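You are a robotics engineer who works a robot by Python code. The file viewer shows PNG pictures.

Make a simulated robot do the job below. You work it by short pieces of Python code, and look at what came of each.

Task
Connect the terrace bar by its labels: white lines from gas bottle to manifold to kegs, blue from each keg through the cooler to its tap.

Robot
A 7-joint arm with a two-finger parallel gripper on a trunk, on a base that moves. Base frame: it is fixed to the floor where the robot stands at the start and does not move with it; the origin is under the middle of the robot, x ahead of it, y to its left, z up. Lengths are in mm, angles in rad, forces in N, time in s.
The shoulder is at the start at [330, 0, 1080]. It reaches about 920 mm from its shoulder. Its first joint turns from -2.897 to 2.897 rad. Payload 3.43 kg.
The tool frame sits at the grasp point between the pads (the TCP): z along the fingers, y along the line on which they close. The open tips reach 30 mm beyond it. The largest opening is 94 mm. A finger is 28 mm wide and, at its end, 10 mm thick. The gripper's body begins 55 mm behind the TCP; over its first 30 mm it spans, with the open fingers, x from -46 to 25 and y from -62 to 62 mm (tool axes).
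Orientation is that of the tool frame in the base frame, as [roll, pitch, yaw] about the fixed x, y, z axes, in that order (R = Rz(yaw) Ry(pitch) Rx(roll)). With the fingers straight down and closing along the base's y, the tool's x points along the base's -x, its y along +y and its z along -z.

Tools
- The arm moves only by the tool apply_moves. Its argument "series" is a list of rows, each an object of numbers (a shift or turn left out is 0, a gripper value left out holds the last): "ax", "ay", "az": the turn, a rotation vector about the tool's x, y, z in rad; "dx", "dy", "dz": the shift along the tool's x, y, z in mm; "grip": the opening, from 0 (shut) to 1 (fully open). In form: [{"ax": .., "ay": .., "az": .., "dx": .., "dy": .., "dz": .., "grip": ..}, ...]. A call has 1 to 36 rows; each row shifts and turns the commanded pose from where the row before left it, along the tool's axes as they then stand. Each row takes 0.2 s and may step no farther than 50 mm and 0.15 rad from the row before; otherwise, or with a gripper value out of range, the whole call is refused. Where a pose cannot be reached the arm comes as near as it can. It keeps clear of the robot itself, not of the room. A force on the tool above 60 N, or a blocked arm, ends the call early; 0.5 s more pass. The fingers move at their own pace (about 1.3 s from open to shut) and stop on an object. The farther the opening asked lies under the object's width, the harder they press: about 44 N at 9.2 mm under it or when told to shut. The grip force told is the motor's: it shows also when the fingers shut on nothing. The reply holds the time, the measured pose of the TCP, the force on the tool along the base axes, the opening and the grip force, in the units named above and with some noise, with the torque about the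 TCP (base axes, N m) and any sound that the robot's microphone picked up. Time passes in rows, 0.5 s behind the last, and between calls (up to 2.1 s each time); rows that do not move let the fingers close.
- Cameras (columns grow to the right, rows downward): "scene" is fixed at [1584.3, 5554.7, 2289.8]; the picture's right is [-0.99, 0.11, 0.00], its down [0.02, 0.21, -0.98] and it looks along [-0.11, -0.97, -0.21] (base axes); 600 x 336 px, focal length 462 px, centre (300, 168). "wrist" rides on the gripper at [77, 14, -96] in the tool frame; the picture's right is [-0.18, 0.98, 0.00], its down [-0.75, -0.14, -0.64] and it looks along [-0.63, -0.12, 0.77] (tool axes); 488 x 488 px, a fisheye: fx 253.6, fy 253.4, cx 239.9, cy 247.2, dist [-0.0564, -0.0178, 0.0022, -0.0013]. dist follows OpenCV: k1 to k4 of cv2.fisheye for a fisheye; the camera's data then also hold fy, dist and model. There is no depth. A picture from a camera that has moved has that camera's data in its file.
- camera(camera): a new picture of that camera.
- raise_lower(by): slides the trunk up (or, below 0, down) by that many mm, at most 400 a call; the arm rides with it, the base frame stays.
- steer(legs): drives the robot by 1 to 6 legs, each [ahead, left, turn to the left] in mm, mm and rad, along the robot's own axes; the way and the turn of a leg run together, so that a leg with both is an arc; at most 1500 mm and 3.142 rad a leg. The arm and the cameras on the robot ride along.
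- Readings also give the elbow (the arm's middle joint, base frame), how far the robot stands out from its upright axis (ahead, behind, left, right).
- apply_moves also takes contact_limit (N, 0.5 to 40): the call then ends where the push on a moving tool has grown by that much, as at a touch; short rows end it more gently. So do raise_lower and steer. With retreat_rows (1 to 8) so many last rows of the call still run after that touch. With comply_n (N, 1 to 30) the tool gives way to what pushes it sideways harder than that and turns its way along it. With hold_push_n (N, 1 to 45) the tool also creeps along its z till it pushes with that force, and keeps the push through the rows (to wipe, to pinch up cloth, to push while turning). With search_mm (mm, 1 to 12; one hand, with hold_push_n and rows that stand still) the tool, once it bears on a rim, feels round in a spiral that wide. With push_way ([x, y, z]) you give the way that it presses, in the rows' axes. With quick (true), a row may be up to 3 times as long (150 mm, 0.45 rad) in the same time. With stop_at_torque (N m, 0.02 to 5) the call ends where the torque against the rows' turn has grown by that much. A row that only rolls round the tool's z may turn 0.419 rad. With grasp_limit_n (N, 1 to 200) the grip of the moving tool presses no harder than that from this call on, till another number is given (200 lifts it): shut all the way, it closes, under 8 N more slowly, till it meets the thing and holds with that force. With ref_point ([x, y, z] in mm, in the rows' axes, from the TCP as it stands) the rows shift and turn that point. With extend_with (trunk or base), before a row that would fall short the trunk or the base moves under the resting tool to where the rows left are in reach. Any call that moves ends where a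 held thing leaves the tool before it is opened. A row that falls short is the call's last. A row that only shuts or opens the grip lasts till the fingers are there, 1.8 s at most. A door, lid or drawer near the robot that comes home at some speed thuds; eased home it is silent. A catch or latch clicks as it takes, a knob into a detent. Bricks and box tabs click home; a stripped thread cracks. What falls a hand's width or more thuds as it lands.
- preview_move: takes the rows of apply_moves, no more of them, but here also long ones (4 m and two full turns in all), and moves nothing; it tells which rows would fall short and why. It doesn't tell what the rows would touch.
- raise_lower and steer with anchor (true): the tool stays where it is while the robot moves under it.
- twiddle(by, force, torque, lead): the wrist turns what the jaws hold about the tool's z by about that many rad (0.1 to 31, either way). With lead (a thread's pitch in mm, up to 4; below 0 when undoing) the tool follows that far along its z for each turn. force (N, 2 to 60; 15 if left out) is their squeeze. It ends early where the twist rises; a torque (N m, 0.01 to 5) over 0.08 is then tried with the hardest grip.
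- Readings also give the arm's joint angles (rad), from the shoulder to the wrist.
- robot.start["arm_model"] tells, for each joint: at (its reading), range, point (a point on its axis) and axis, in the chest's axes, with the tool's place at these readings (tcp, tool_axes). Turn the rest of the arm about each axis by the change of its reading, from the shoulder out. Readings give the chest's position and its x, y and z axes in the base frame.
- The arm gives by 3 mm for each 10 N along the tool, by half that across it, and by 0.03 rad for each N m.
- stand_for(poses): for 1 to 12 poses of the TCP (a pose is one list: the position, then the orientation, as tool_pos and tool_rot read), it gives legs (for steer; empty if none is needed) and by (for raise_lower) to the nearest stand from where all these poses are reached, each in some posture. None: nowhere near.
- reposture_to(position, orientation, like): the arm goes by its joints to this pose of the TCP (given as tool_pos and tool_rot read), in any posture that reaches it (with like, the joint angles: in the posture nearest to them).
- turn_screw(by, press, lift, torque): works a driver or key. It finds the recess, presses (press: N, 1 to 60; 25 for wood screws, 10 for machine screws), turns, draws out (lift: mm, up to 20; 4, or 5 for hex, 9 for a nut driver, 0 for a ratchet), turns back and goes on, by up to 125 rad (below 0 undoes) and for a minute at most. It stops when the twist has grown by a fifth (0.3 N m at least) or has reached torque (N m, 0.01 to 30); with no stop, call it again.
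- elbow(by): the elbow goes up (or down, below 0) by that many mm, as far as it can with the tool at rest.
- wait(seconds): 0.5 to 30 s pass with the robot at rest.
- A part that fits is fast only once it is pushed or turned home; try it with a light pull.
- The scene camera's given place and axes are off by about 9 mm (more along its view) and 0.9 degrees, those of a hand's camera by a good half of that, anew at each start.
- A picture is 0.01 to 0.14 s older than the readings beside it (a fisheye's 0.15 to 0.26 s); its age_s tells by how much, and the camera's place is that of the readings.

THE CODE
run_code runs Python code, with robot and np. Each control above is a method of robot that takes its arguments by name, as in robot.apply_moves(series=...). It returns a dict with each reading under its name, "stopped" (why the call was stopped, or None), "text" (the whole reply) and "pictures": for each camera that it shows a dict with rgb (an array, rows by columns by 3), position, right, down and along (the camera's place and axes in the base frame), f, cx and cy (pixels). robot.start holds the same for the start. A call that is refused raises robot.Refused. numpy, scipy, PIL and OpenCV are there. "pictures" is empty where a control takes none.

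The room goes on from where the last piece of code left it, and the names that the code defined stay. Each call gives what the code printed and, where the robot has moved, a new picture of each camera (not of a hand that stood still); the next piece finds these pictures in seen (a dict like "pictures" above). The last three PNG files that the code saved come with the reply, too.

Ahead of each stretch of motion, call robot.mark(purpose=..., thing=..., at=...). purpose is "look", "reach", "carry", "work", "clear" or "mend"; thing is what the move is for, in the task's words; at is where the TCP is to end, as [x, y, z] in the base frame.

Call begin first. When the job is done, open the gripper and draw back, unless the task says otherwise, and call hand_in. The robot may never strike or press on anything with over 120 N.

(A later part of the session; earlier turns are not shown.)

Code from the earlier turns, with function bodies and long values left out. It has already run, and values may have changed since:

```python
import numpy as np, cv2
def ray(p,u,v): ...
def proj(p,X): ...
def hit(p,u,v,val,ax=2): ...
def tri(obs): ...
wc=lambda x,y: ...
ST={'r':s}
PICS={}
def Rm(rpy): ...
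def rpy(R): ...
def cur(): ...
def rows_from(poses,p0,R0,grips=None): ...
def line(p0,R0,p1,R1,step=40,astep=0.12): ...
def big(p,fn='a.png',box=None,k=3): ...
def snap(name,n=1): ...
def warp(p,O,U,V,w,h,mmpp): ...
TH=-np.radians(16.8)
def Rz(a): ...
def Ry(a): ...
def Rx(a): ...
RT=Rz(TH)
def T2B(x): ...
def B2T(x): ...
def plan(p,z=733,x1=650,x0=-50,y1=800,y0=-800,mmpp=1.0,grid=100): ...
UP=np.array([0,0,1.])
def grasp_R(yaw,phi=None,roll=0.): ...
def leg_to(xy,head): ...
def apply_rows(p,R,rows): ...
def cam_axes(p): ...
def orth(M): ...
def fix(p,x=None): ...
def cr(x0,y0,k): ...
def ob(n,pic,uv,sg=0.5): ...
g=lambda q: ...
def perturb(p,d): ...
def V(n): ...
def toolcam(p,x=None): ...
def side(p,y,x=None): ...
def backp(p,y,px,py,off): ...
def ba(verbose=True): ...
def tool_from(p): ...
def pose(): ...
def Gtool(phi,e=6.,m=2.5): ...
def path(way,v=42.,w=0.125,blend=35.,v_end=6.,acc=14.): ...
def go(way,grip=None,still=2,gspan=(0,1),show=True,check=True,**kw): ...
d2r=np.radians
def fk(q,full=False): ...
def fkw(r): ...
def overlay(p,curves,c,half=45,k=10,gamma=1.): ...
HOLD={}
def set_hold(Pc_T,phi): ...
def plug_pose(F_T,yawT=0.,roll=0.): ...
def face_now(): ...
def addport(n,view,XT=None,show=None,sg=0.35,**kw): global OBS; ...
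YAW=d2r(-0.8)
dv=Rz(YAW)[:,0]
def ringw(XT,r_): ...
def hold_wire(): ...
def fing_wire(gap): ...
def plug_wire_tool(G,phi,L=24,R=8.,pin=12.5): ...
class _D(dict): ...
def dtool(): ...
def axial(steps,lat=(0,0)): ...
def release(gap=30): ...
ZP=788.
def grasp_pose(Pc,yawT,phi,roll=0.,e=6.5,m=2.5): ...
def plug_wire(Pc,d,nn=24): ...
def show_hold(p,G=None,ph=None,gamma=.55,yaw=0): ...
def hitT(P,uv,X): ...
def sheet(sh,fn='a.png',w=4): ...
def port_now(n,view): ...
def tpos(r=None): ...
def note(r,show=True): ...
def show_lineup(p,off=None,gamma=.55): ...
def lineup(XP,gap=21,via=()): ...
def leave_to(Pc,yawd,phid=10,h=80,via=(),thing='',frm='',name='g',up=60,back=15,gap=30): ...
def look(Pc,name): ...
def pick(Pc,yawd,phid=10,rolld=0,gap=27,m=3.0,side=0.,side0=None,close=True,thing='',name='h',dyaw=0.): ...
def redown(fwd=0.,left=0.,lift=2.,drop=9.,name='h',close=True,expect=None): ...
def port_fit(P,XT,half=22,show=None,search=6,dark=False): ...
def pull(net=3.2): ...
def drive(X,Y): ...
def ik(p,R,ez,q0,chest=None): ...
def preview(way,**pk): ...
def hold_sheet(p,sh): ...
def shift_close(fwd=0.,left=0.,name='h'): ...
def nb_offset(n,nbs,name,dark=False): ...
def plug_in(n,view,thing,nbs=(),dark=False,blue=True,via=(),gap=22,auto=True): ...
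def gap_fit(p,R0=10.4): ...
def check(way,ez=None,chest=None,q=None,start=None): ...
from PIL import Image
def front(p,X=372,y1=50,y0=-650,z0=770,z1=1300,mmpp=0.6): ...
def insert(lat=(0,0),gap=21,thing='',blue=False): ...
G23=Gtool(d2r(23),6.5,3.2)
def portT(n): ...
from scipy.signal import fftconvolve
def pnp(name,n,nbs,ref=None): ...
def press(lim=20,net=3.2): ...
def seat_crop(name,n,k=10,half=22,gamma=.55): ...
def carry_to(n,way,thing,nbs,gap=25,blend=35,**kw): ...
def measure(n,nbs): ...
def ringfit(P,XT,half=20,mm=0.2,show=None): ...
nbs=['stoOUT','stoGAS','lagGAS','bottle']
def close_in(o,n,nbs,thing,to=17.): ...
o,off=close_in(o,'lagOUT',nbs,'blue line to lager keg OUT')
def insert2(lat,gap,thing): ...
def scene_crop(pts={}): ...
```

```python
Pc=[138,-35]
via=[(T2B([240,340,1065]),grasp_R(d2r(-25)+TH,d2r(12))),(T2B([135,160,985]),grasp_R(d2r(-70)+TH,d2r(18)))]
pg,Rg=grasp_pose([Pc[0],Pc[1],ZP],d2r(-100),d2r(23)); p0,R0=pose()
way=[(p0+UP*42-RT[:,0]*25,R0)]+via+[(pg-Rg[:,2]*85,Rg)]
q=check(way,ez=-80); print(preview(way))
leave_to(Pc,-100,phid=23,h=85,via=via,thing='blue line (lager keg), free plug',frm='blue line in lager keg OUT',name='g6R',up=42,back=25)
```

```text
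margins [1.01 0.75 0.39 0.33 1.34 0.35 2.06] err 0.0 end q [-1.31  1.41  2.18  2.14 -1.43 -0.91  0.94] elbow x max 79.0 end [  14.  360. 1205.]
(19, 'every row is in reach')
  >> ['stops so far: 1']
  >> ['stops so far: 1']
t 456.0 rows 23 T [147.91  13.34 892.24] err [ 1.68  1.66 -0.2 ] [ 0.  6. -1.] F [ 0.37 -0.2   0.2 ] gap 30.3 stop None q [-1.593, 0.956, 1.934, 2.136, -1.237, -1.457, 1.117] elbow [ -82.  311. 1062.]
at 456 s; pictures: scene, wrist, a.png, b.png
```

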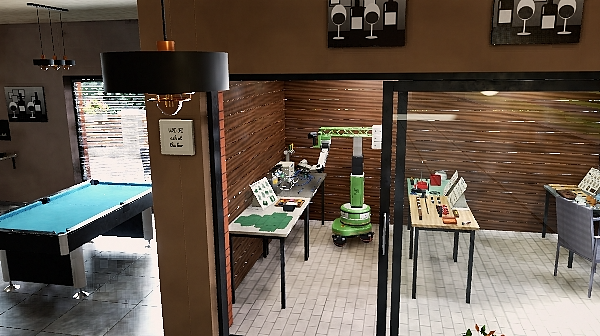

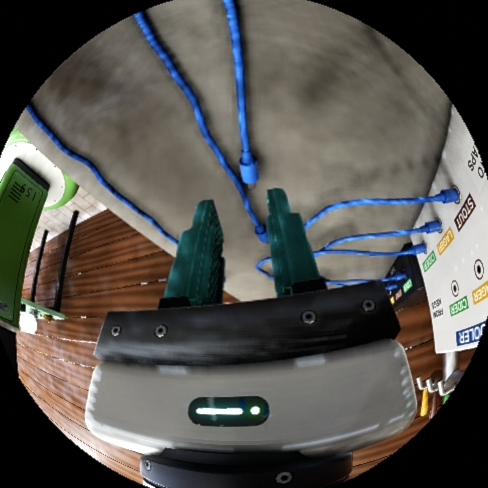

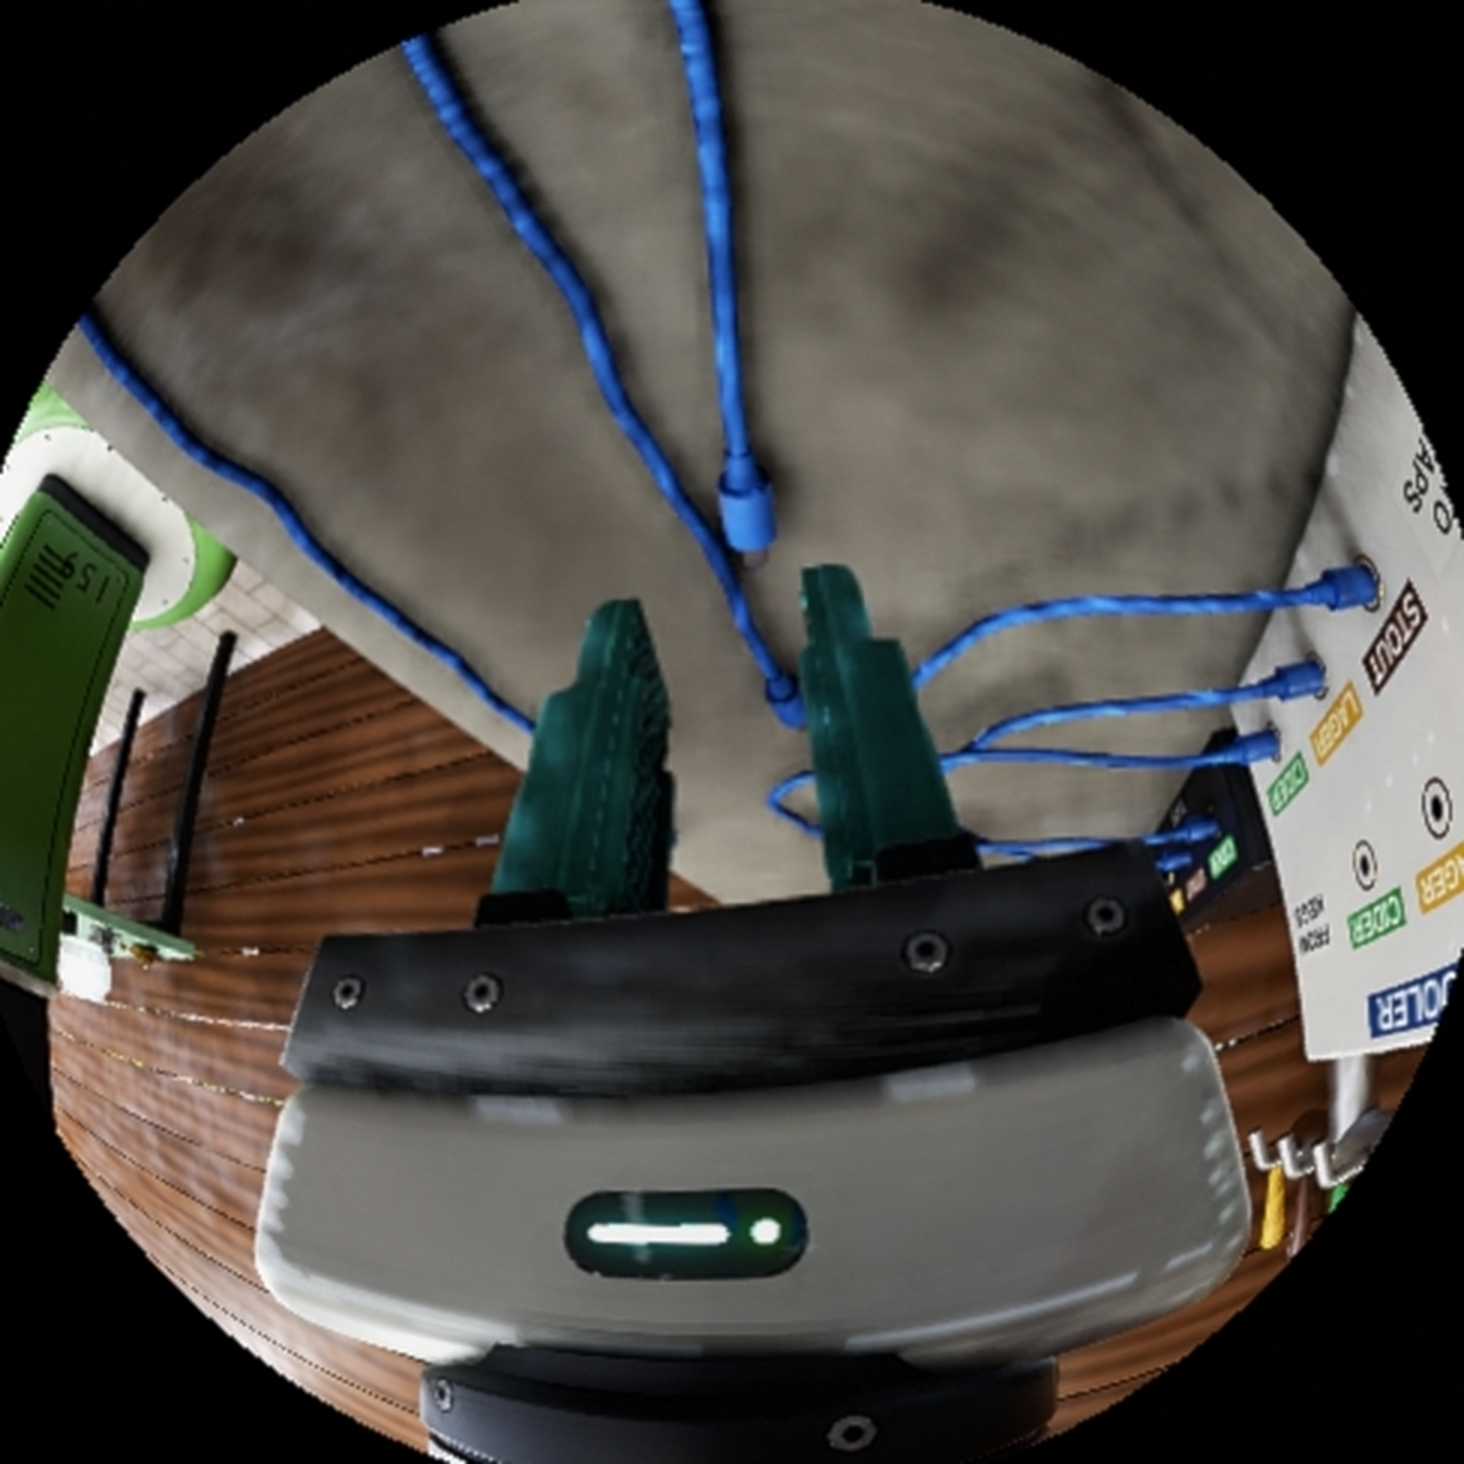

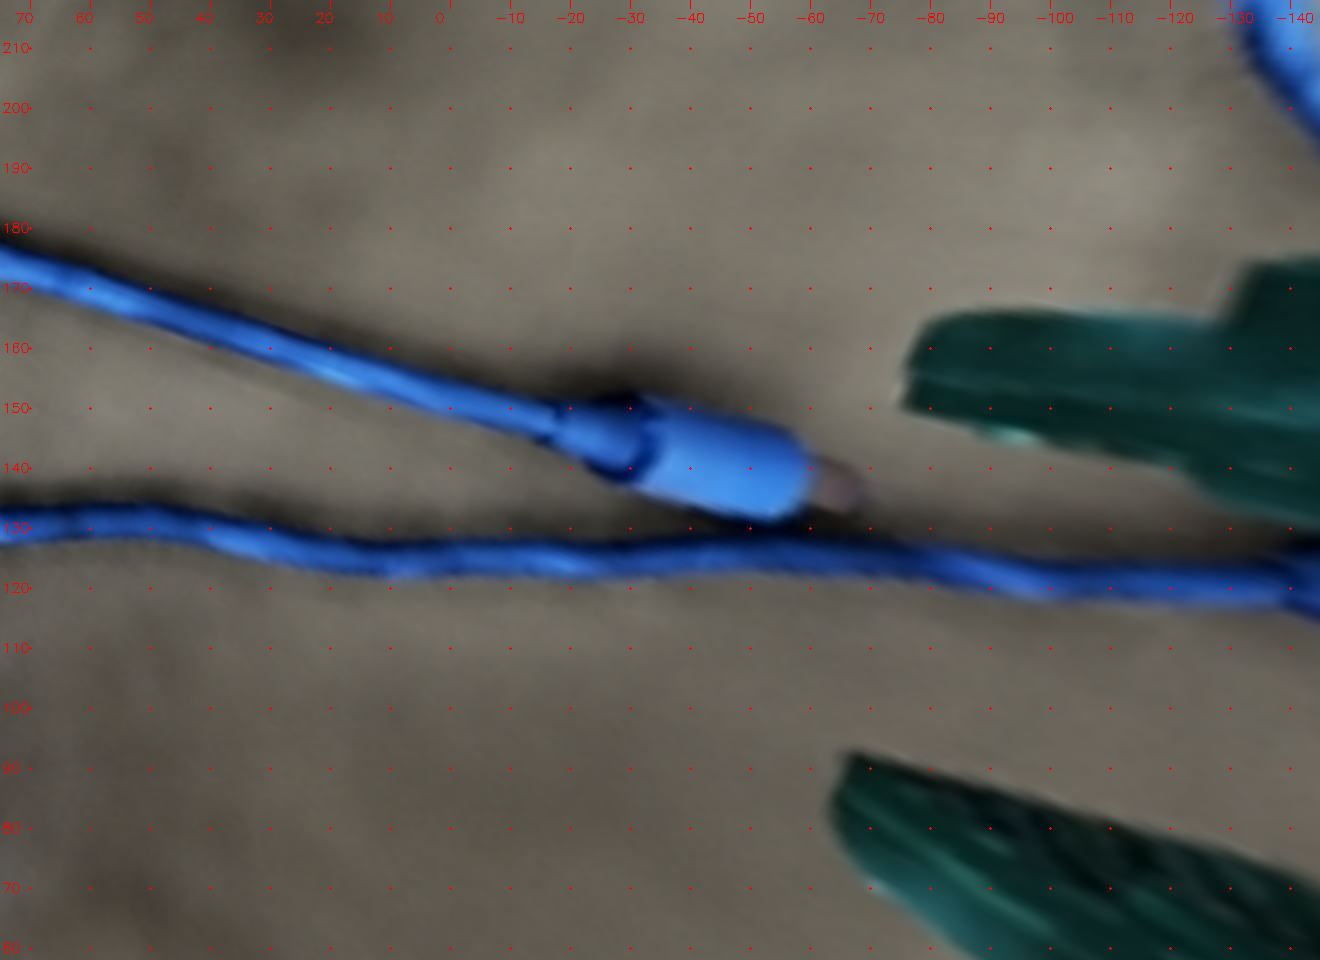

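```python
pick([142.5,-39.2],-104,phid=23,gap=25,m=3.6,side=7.5,side0=1.0,close=False,thing='blue line (lager keg), free plug',name='h6R'); print(ST['r']['joint angles'],B2T(ST['r']['elbow']))
pc,Rc=pose(); print('lowest',min(B2T(pc+Rc@np.array([13,y,30]))[2] for y in(-20,20)))
Image.fromarray(np.hstack([cv2.resize(show_hold(PICS[k],G23,d2r(24.5),gamma=.45),(600,600)) for k in ('h6R_open','h3L_open')])).save('a.png'); big(PICS['h6R_open'],'b.png')
```

```text
>> ['stops so far: 1', 'stopped in row 19']
touch True off plan [-1.02 -0.21 -0.17] F [-0.24 -0.59  1.6 ]
[-1.508, 0.855, 2.053, 1.972, -1.108, -1.344, 1.192] [ -61.62  284.01 1027.6 ]
lowest 780.5319753292966
at 462 s; pictures: scene, wrist, a.png, b.png
```

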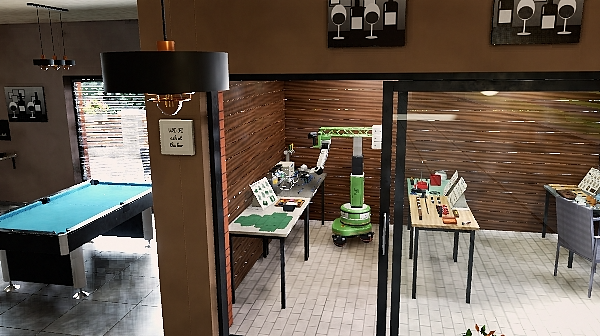

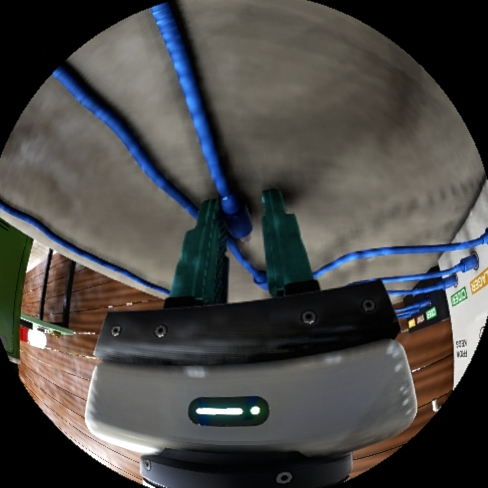

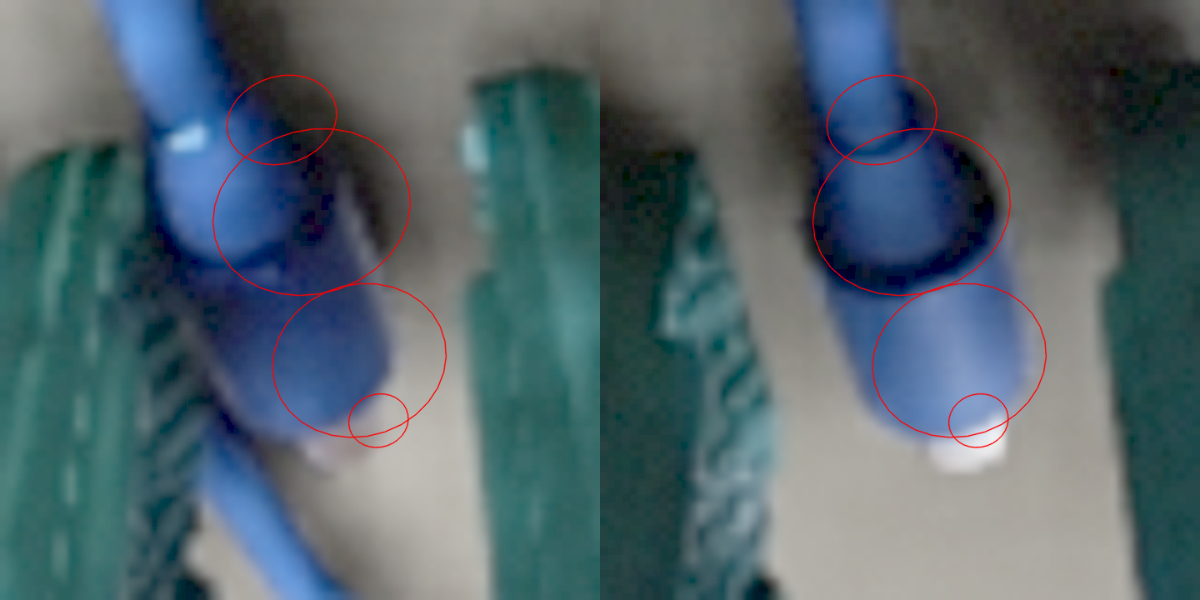

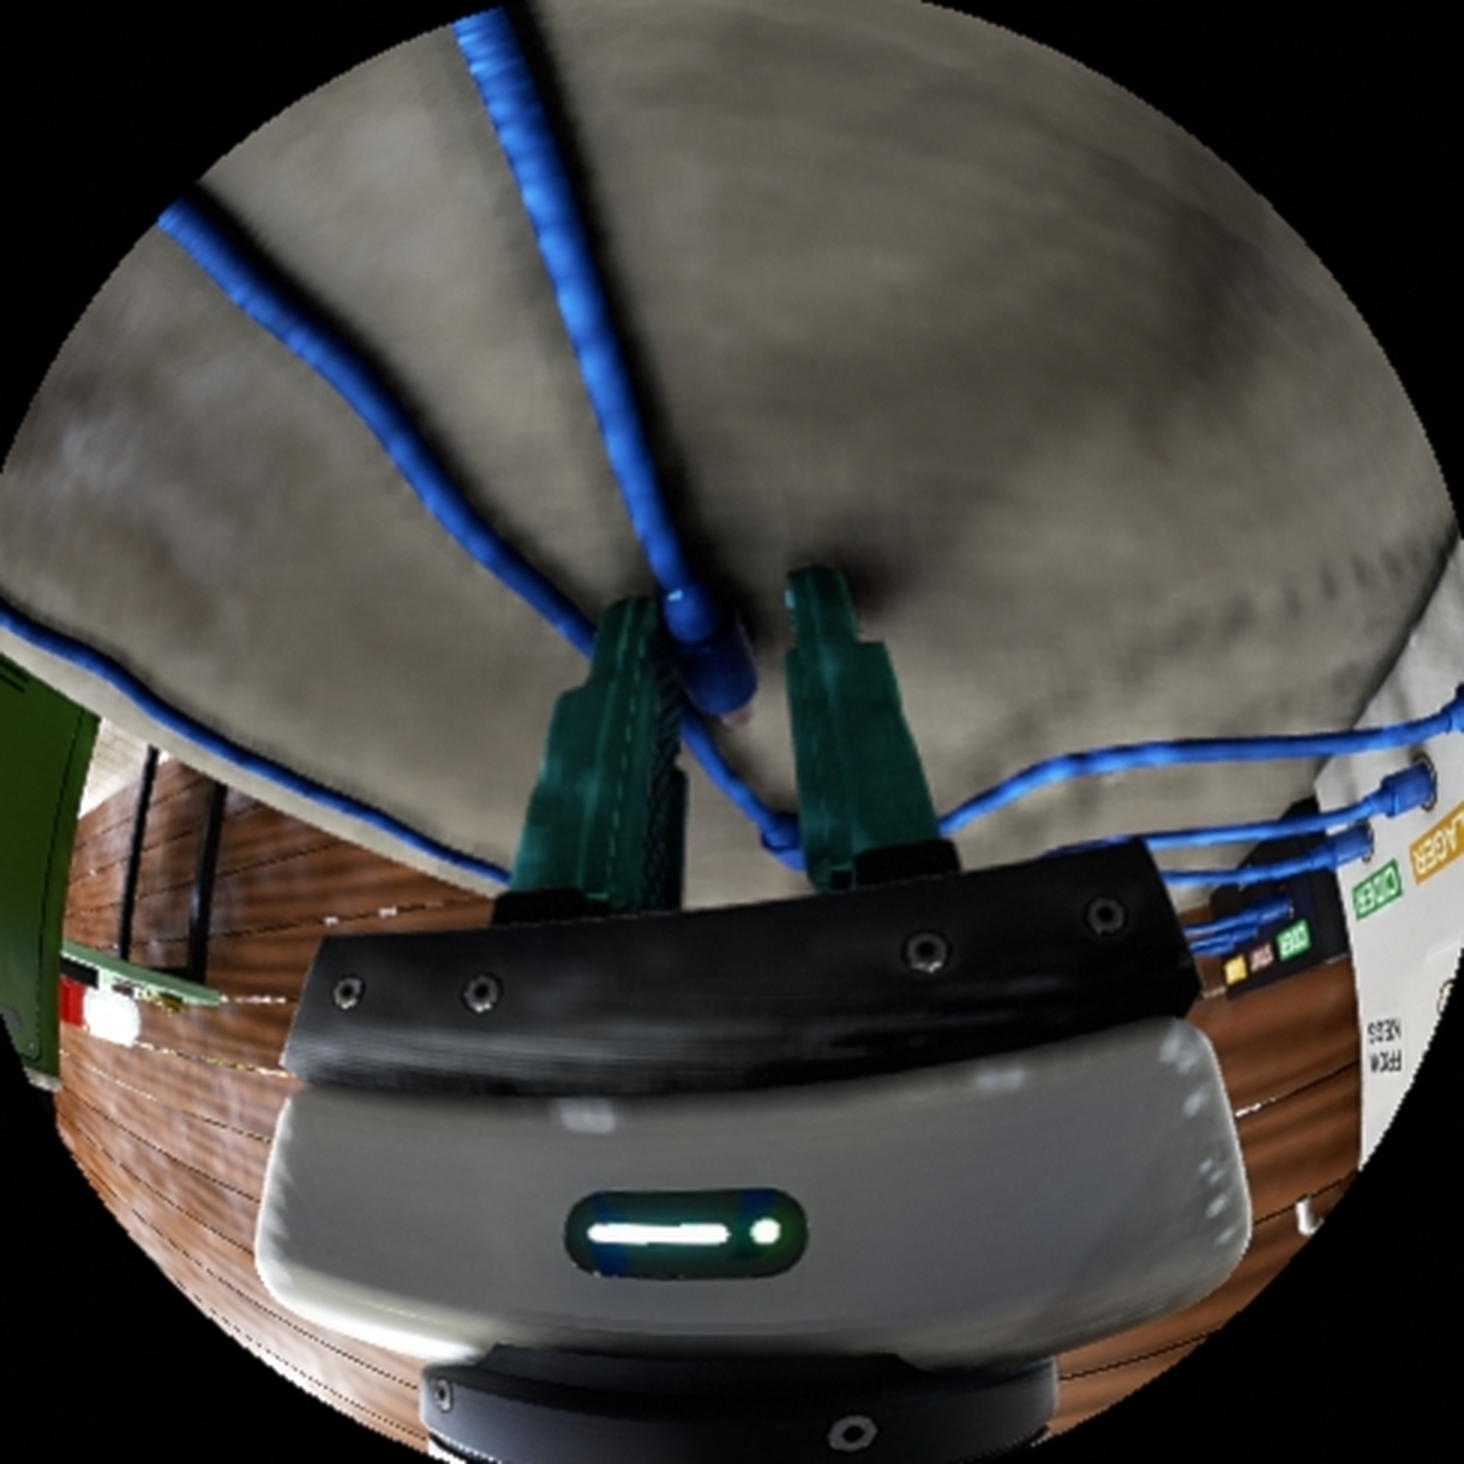

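```python
S=[cv2.resize(show_hold(PICS['h6R_open'],Gtool(d2r(23),6.5,m)+np.array([0,-4.2,0]),d2r(24.5),gamma=.4),(600,600)) for m in (3.2,1.2)]
S2=[cv2.resize(show_hold(PICS[k],G23+np.array([0,y,0]),d2r(24.5),gamma=.4),(600,600)) for k,y in (('h3L_open',-0.8),('h9L_open',0))]
Image.fromarray(np.vstack([np.hstack(S),np.hstack(S2)])).save('a.png')
```

```text
at 462 s; pictures: a.png
```

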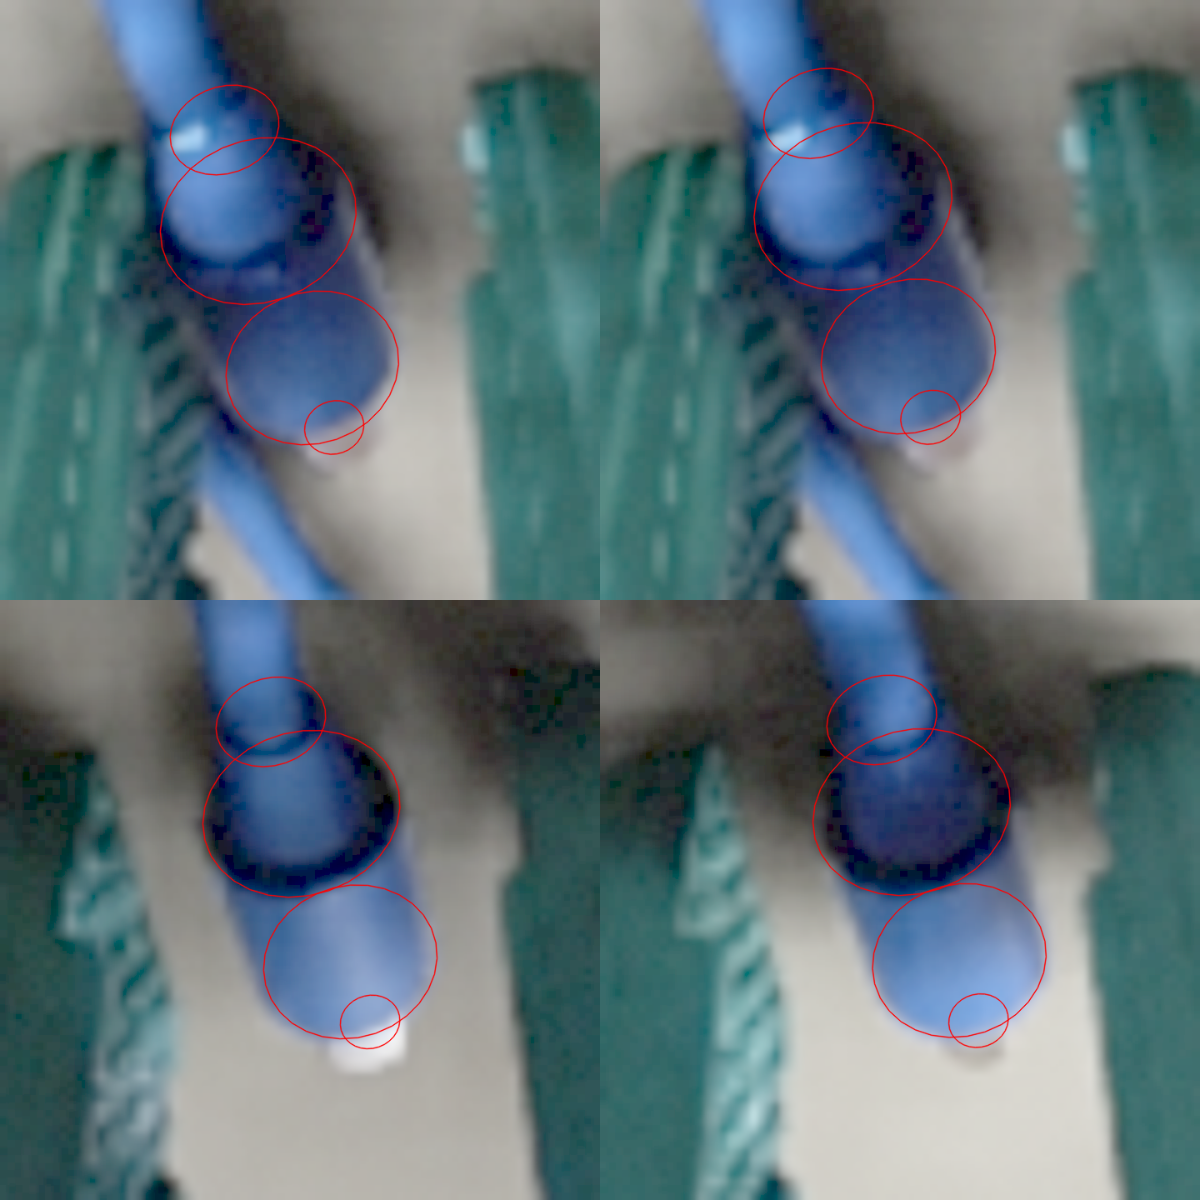

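```python
HOLD.update(G=G23,phi=d2r(23))
redown(fwd=-2.0,left=1.0,lift=1.2,drop=5.,name='h6R')
HOLD.update(G=G23,phi=d2r(24.5),light=True)
Image.fromarray(np.hstack([cv2.resize(show_hold(PICS[k],G23,d2r(24.5),gamma=.45),(600,600)) for k in ('h6R','h3L')])).save('a.png')
```

```text
t 463.4 T [154.08 -23.89 813.7 ] F [-0.41 -0.02  1.4 ] gap 25.6 0.1 ['stops so far: 1', 'stopped in row 5:']
sank -0.12957762999508304 lowest corner 780.6448206403845
t 464.7 T [152.34 -25.04 813.7 ] F [-0.32  1.05  0.4 ] gap 13.6 43.7 ['stops so far: 1']
at 465 s; pictures: scene, wrist, a.png
```

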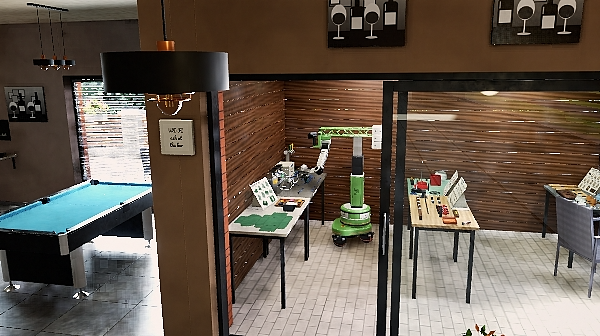

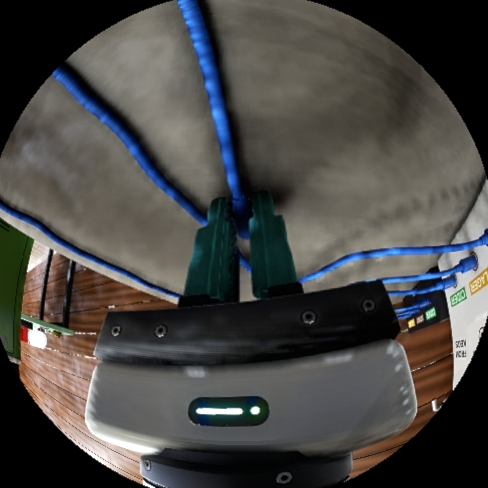

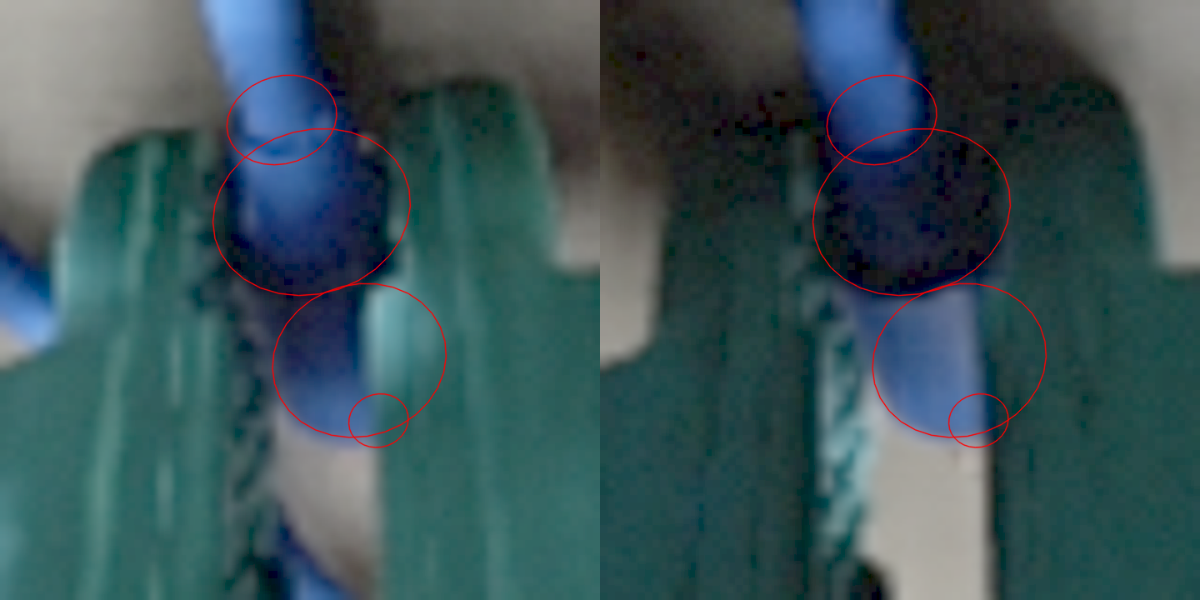

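```python
ZB=0.5; p0,R0=pose()
way=[(p0+UP*60+RT[:,0]*5,R0),plug_pose([205,-75,985],d2r(-68)),plug_pose([290,-105,985],d2r(-18))]
check(way+[plug_pose(portT('ctLAG'),YAW)],ez=-170)
nbs=['ctCID','ctSTO','cbCID','cbSTO']
o,off=carry_to('ctLAG',way,'blue line to cooler LAGER (from kegs)',nbs,blend=40)
```

```text
margins [1.52 1.01 0.41 0.22 1.57 0.34 1.87] err 0.0 end q [-0.74  1.09  1.57  1.96 -0.73 -1.57 -1.13] elbow x max 158.0 end [ 158.  212. 1115.]
  >> ['stops so far: 1']
t 469.4 rows 23 T [ 320.92 -104.49  946.74] err [ 0.12 -0.01  1.1 ] [ 6. -3. -5.] F [ 0.04  0.22 -0.2 ] gap 13.6 stop None q [-0.796, 0.846, 1.436, 2.065, -0.564, -1.761, -0.946] elbow [ 112.  189. 1045.]
  ctCID [-0.  -0.4  0.4] 0.058
  ctSTO [-0. -1.  0.] 0.057
  cbCID [-0.  -0.6  1. ] 0.011
  cbSTO [-0.  -1.6  0.4] 0.016
shift [ 0.6 -1.  -0.1] sd [0.5 0.2 0.3] res [-0.2  0.  -0.2  0.   0.  -0.   0.5 -0. ] => gap,left,up [25.45 -0.89 -1.21]
between the fingers: left,up [-0.5 -0.5]
at 471 s; pictures: scene, wrist, c.png, a.png, b.png
```

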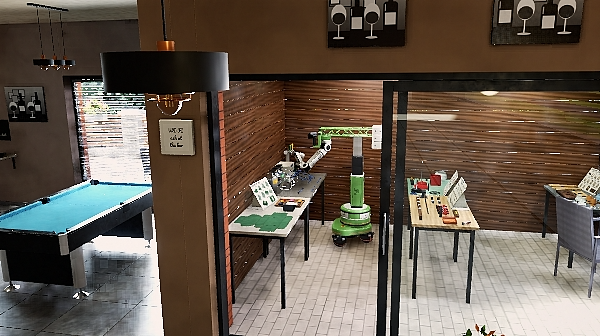

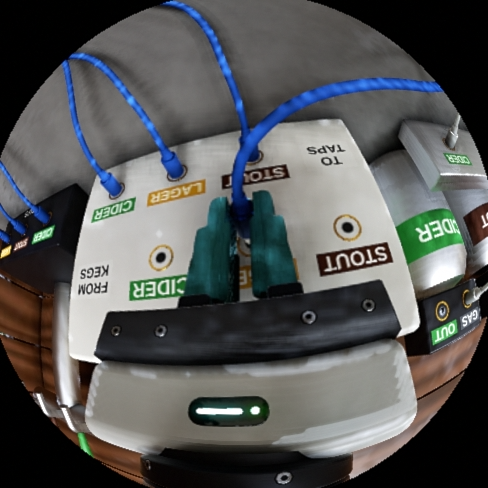

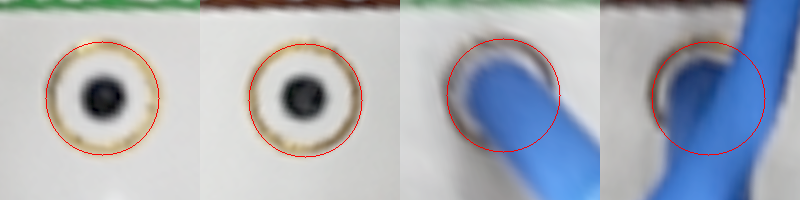

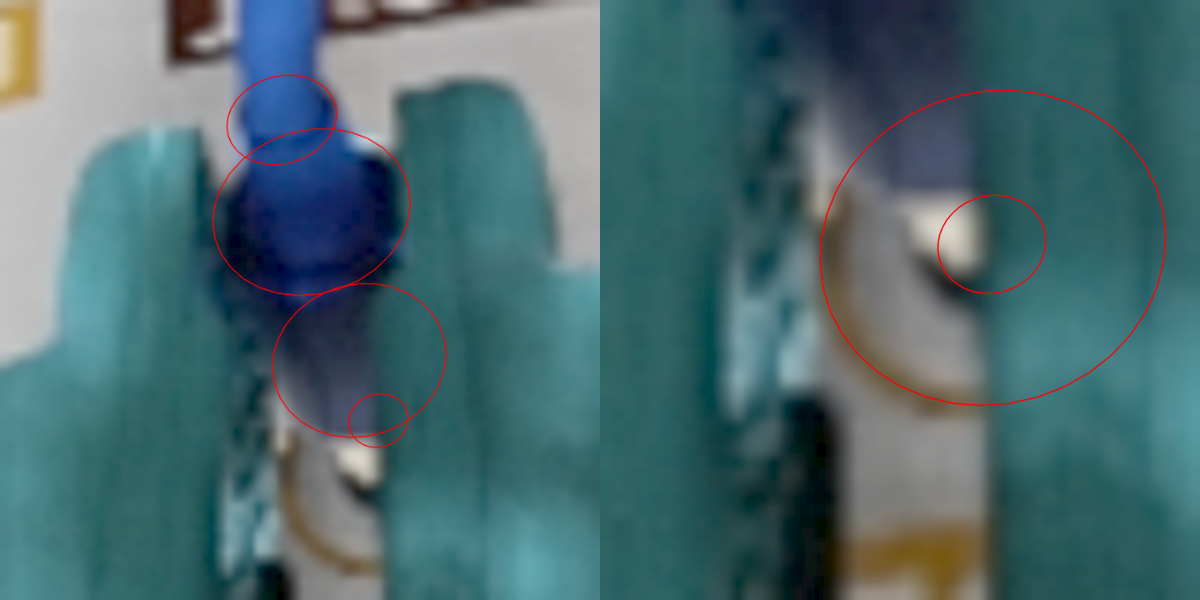

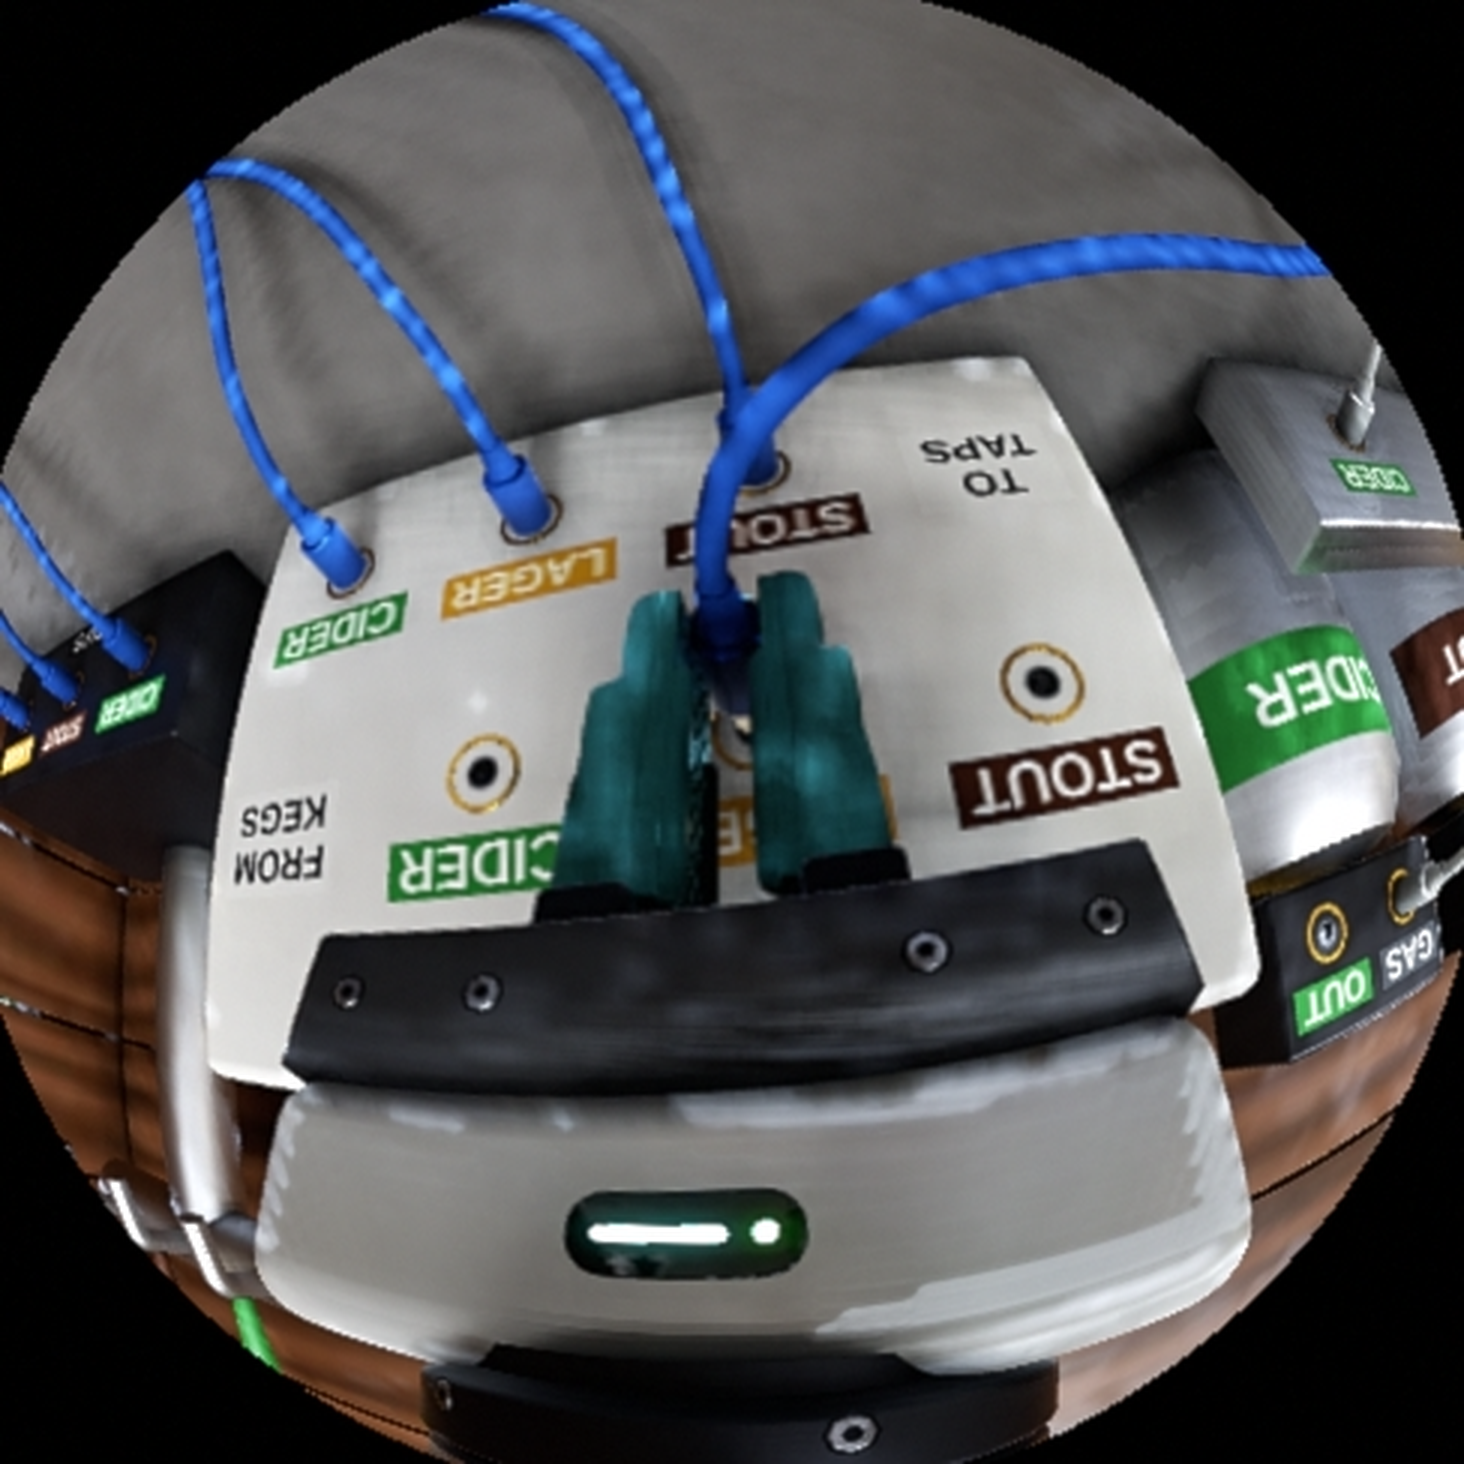

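```python
print(insert((-0.7,-1.2),gap=o[0],thing='blue line into cooler LAGER (from kegs)',blue=True)); print(B2T(ST['r']['elbow']))
```

```text
t 477.2 T [ 338.59 -105.65  943.4 ] F [-7.35  3.94 -0.5 ] gap 13.6 44.4 ['stops so far: 1']
advance 17.6
t 480.3 T [ 345.91 -106.05  944.9 ] F [-5.03  2.14  3.  ] gap 13.6 44.3 ['heard: snap', 'stops so far: 1', 'stopped in row 13']
advance [24.9 -1.9 -0.4]
t 482.3 T [ 346.31 -105.61  945.1 ] F [-0.05 -0.54  2.  ] gap 13.6 44.0 ['stops so far: 1', 'stopped in row 8:']
pull 8.0 moved 0.4
True
[ 125.19  178.71 1048.6 ]
at 482 s; pictures: scene, wrist, b.png
```

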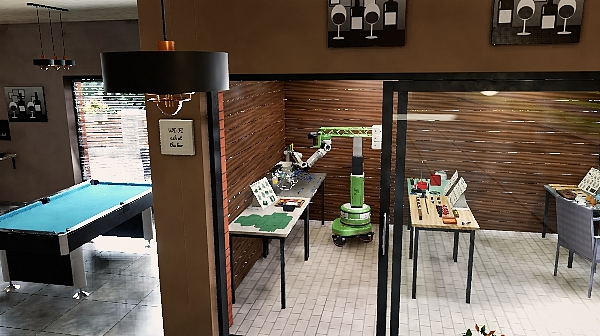

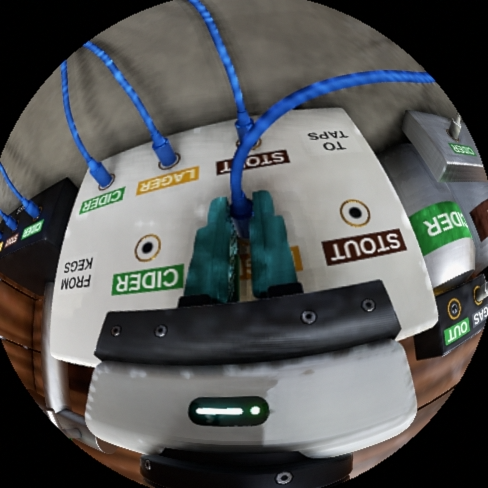

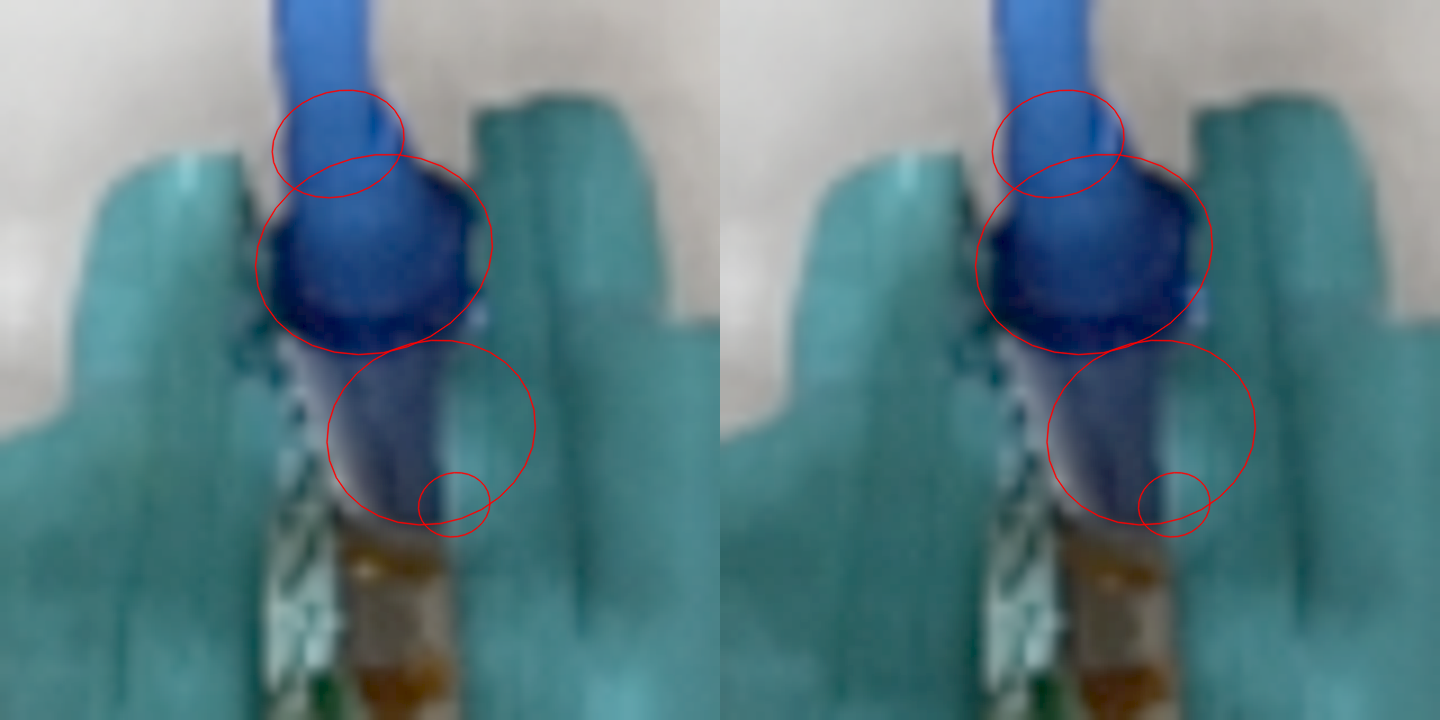

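```python
Pc=[120,-158]
via=[(T2B([210,-135,965]),grasp_R(d2r(-48)+TH,d2r(23)))]
pg,Rg=grasp_pose([Pc[0],Pc[1],ZP],d2r(-88),d2r(23)); p0,R0=pose()
way=[(p0+UP*40-RT[:,0]*22,R0)]+via+[(pg-Rg[:,2]*60,Rg)]
q=check(way); print(preview(way))
leave_to(Pc,-88,phid=23,h=60,via=via,thing='blue line (stout keg), right plug',frm='blue line in cooler LAGER',name='g5R',up=40,back=22)
```

```text
margins [1.64 1.24 0.5  0.26 1.92 0.15 2.09] err 0.0 end q [-1.23  0.93  2.06  2.25 -0.94 -1.28  0.39] elbow x max 127.0 end [  18.  276. 1049.]
(16, 'every row is in reach')
  >> ['stops so far: 1']
  >> ['stops so far: 1']
t 487.2 rows 20 T [ 118.34 -119.12  869.97] err [-0.35  1.27  0.54] [1. 3. 7.] F [-0.2  -0.37  0.  ] gap 30.6 stop None q [-1.117, 1.061, 2.091, 2.248, -0.967, -1.152, 0.271] elbow [  55.  288. 1089.]
at 487 s; pictures: scene, wrist, a.png, b.png
```

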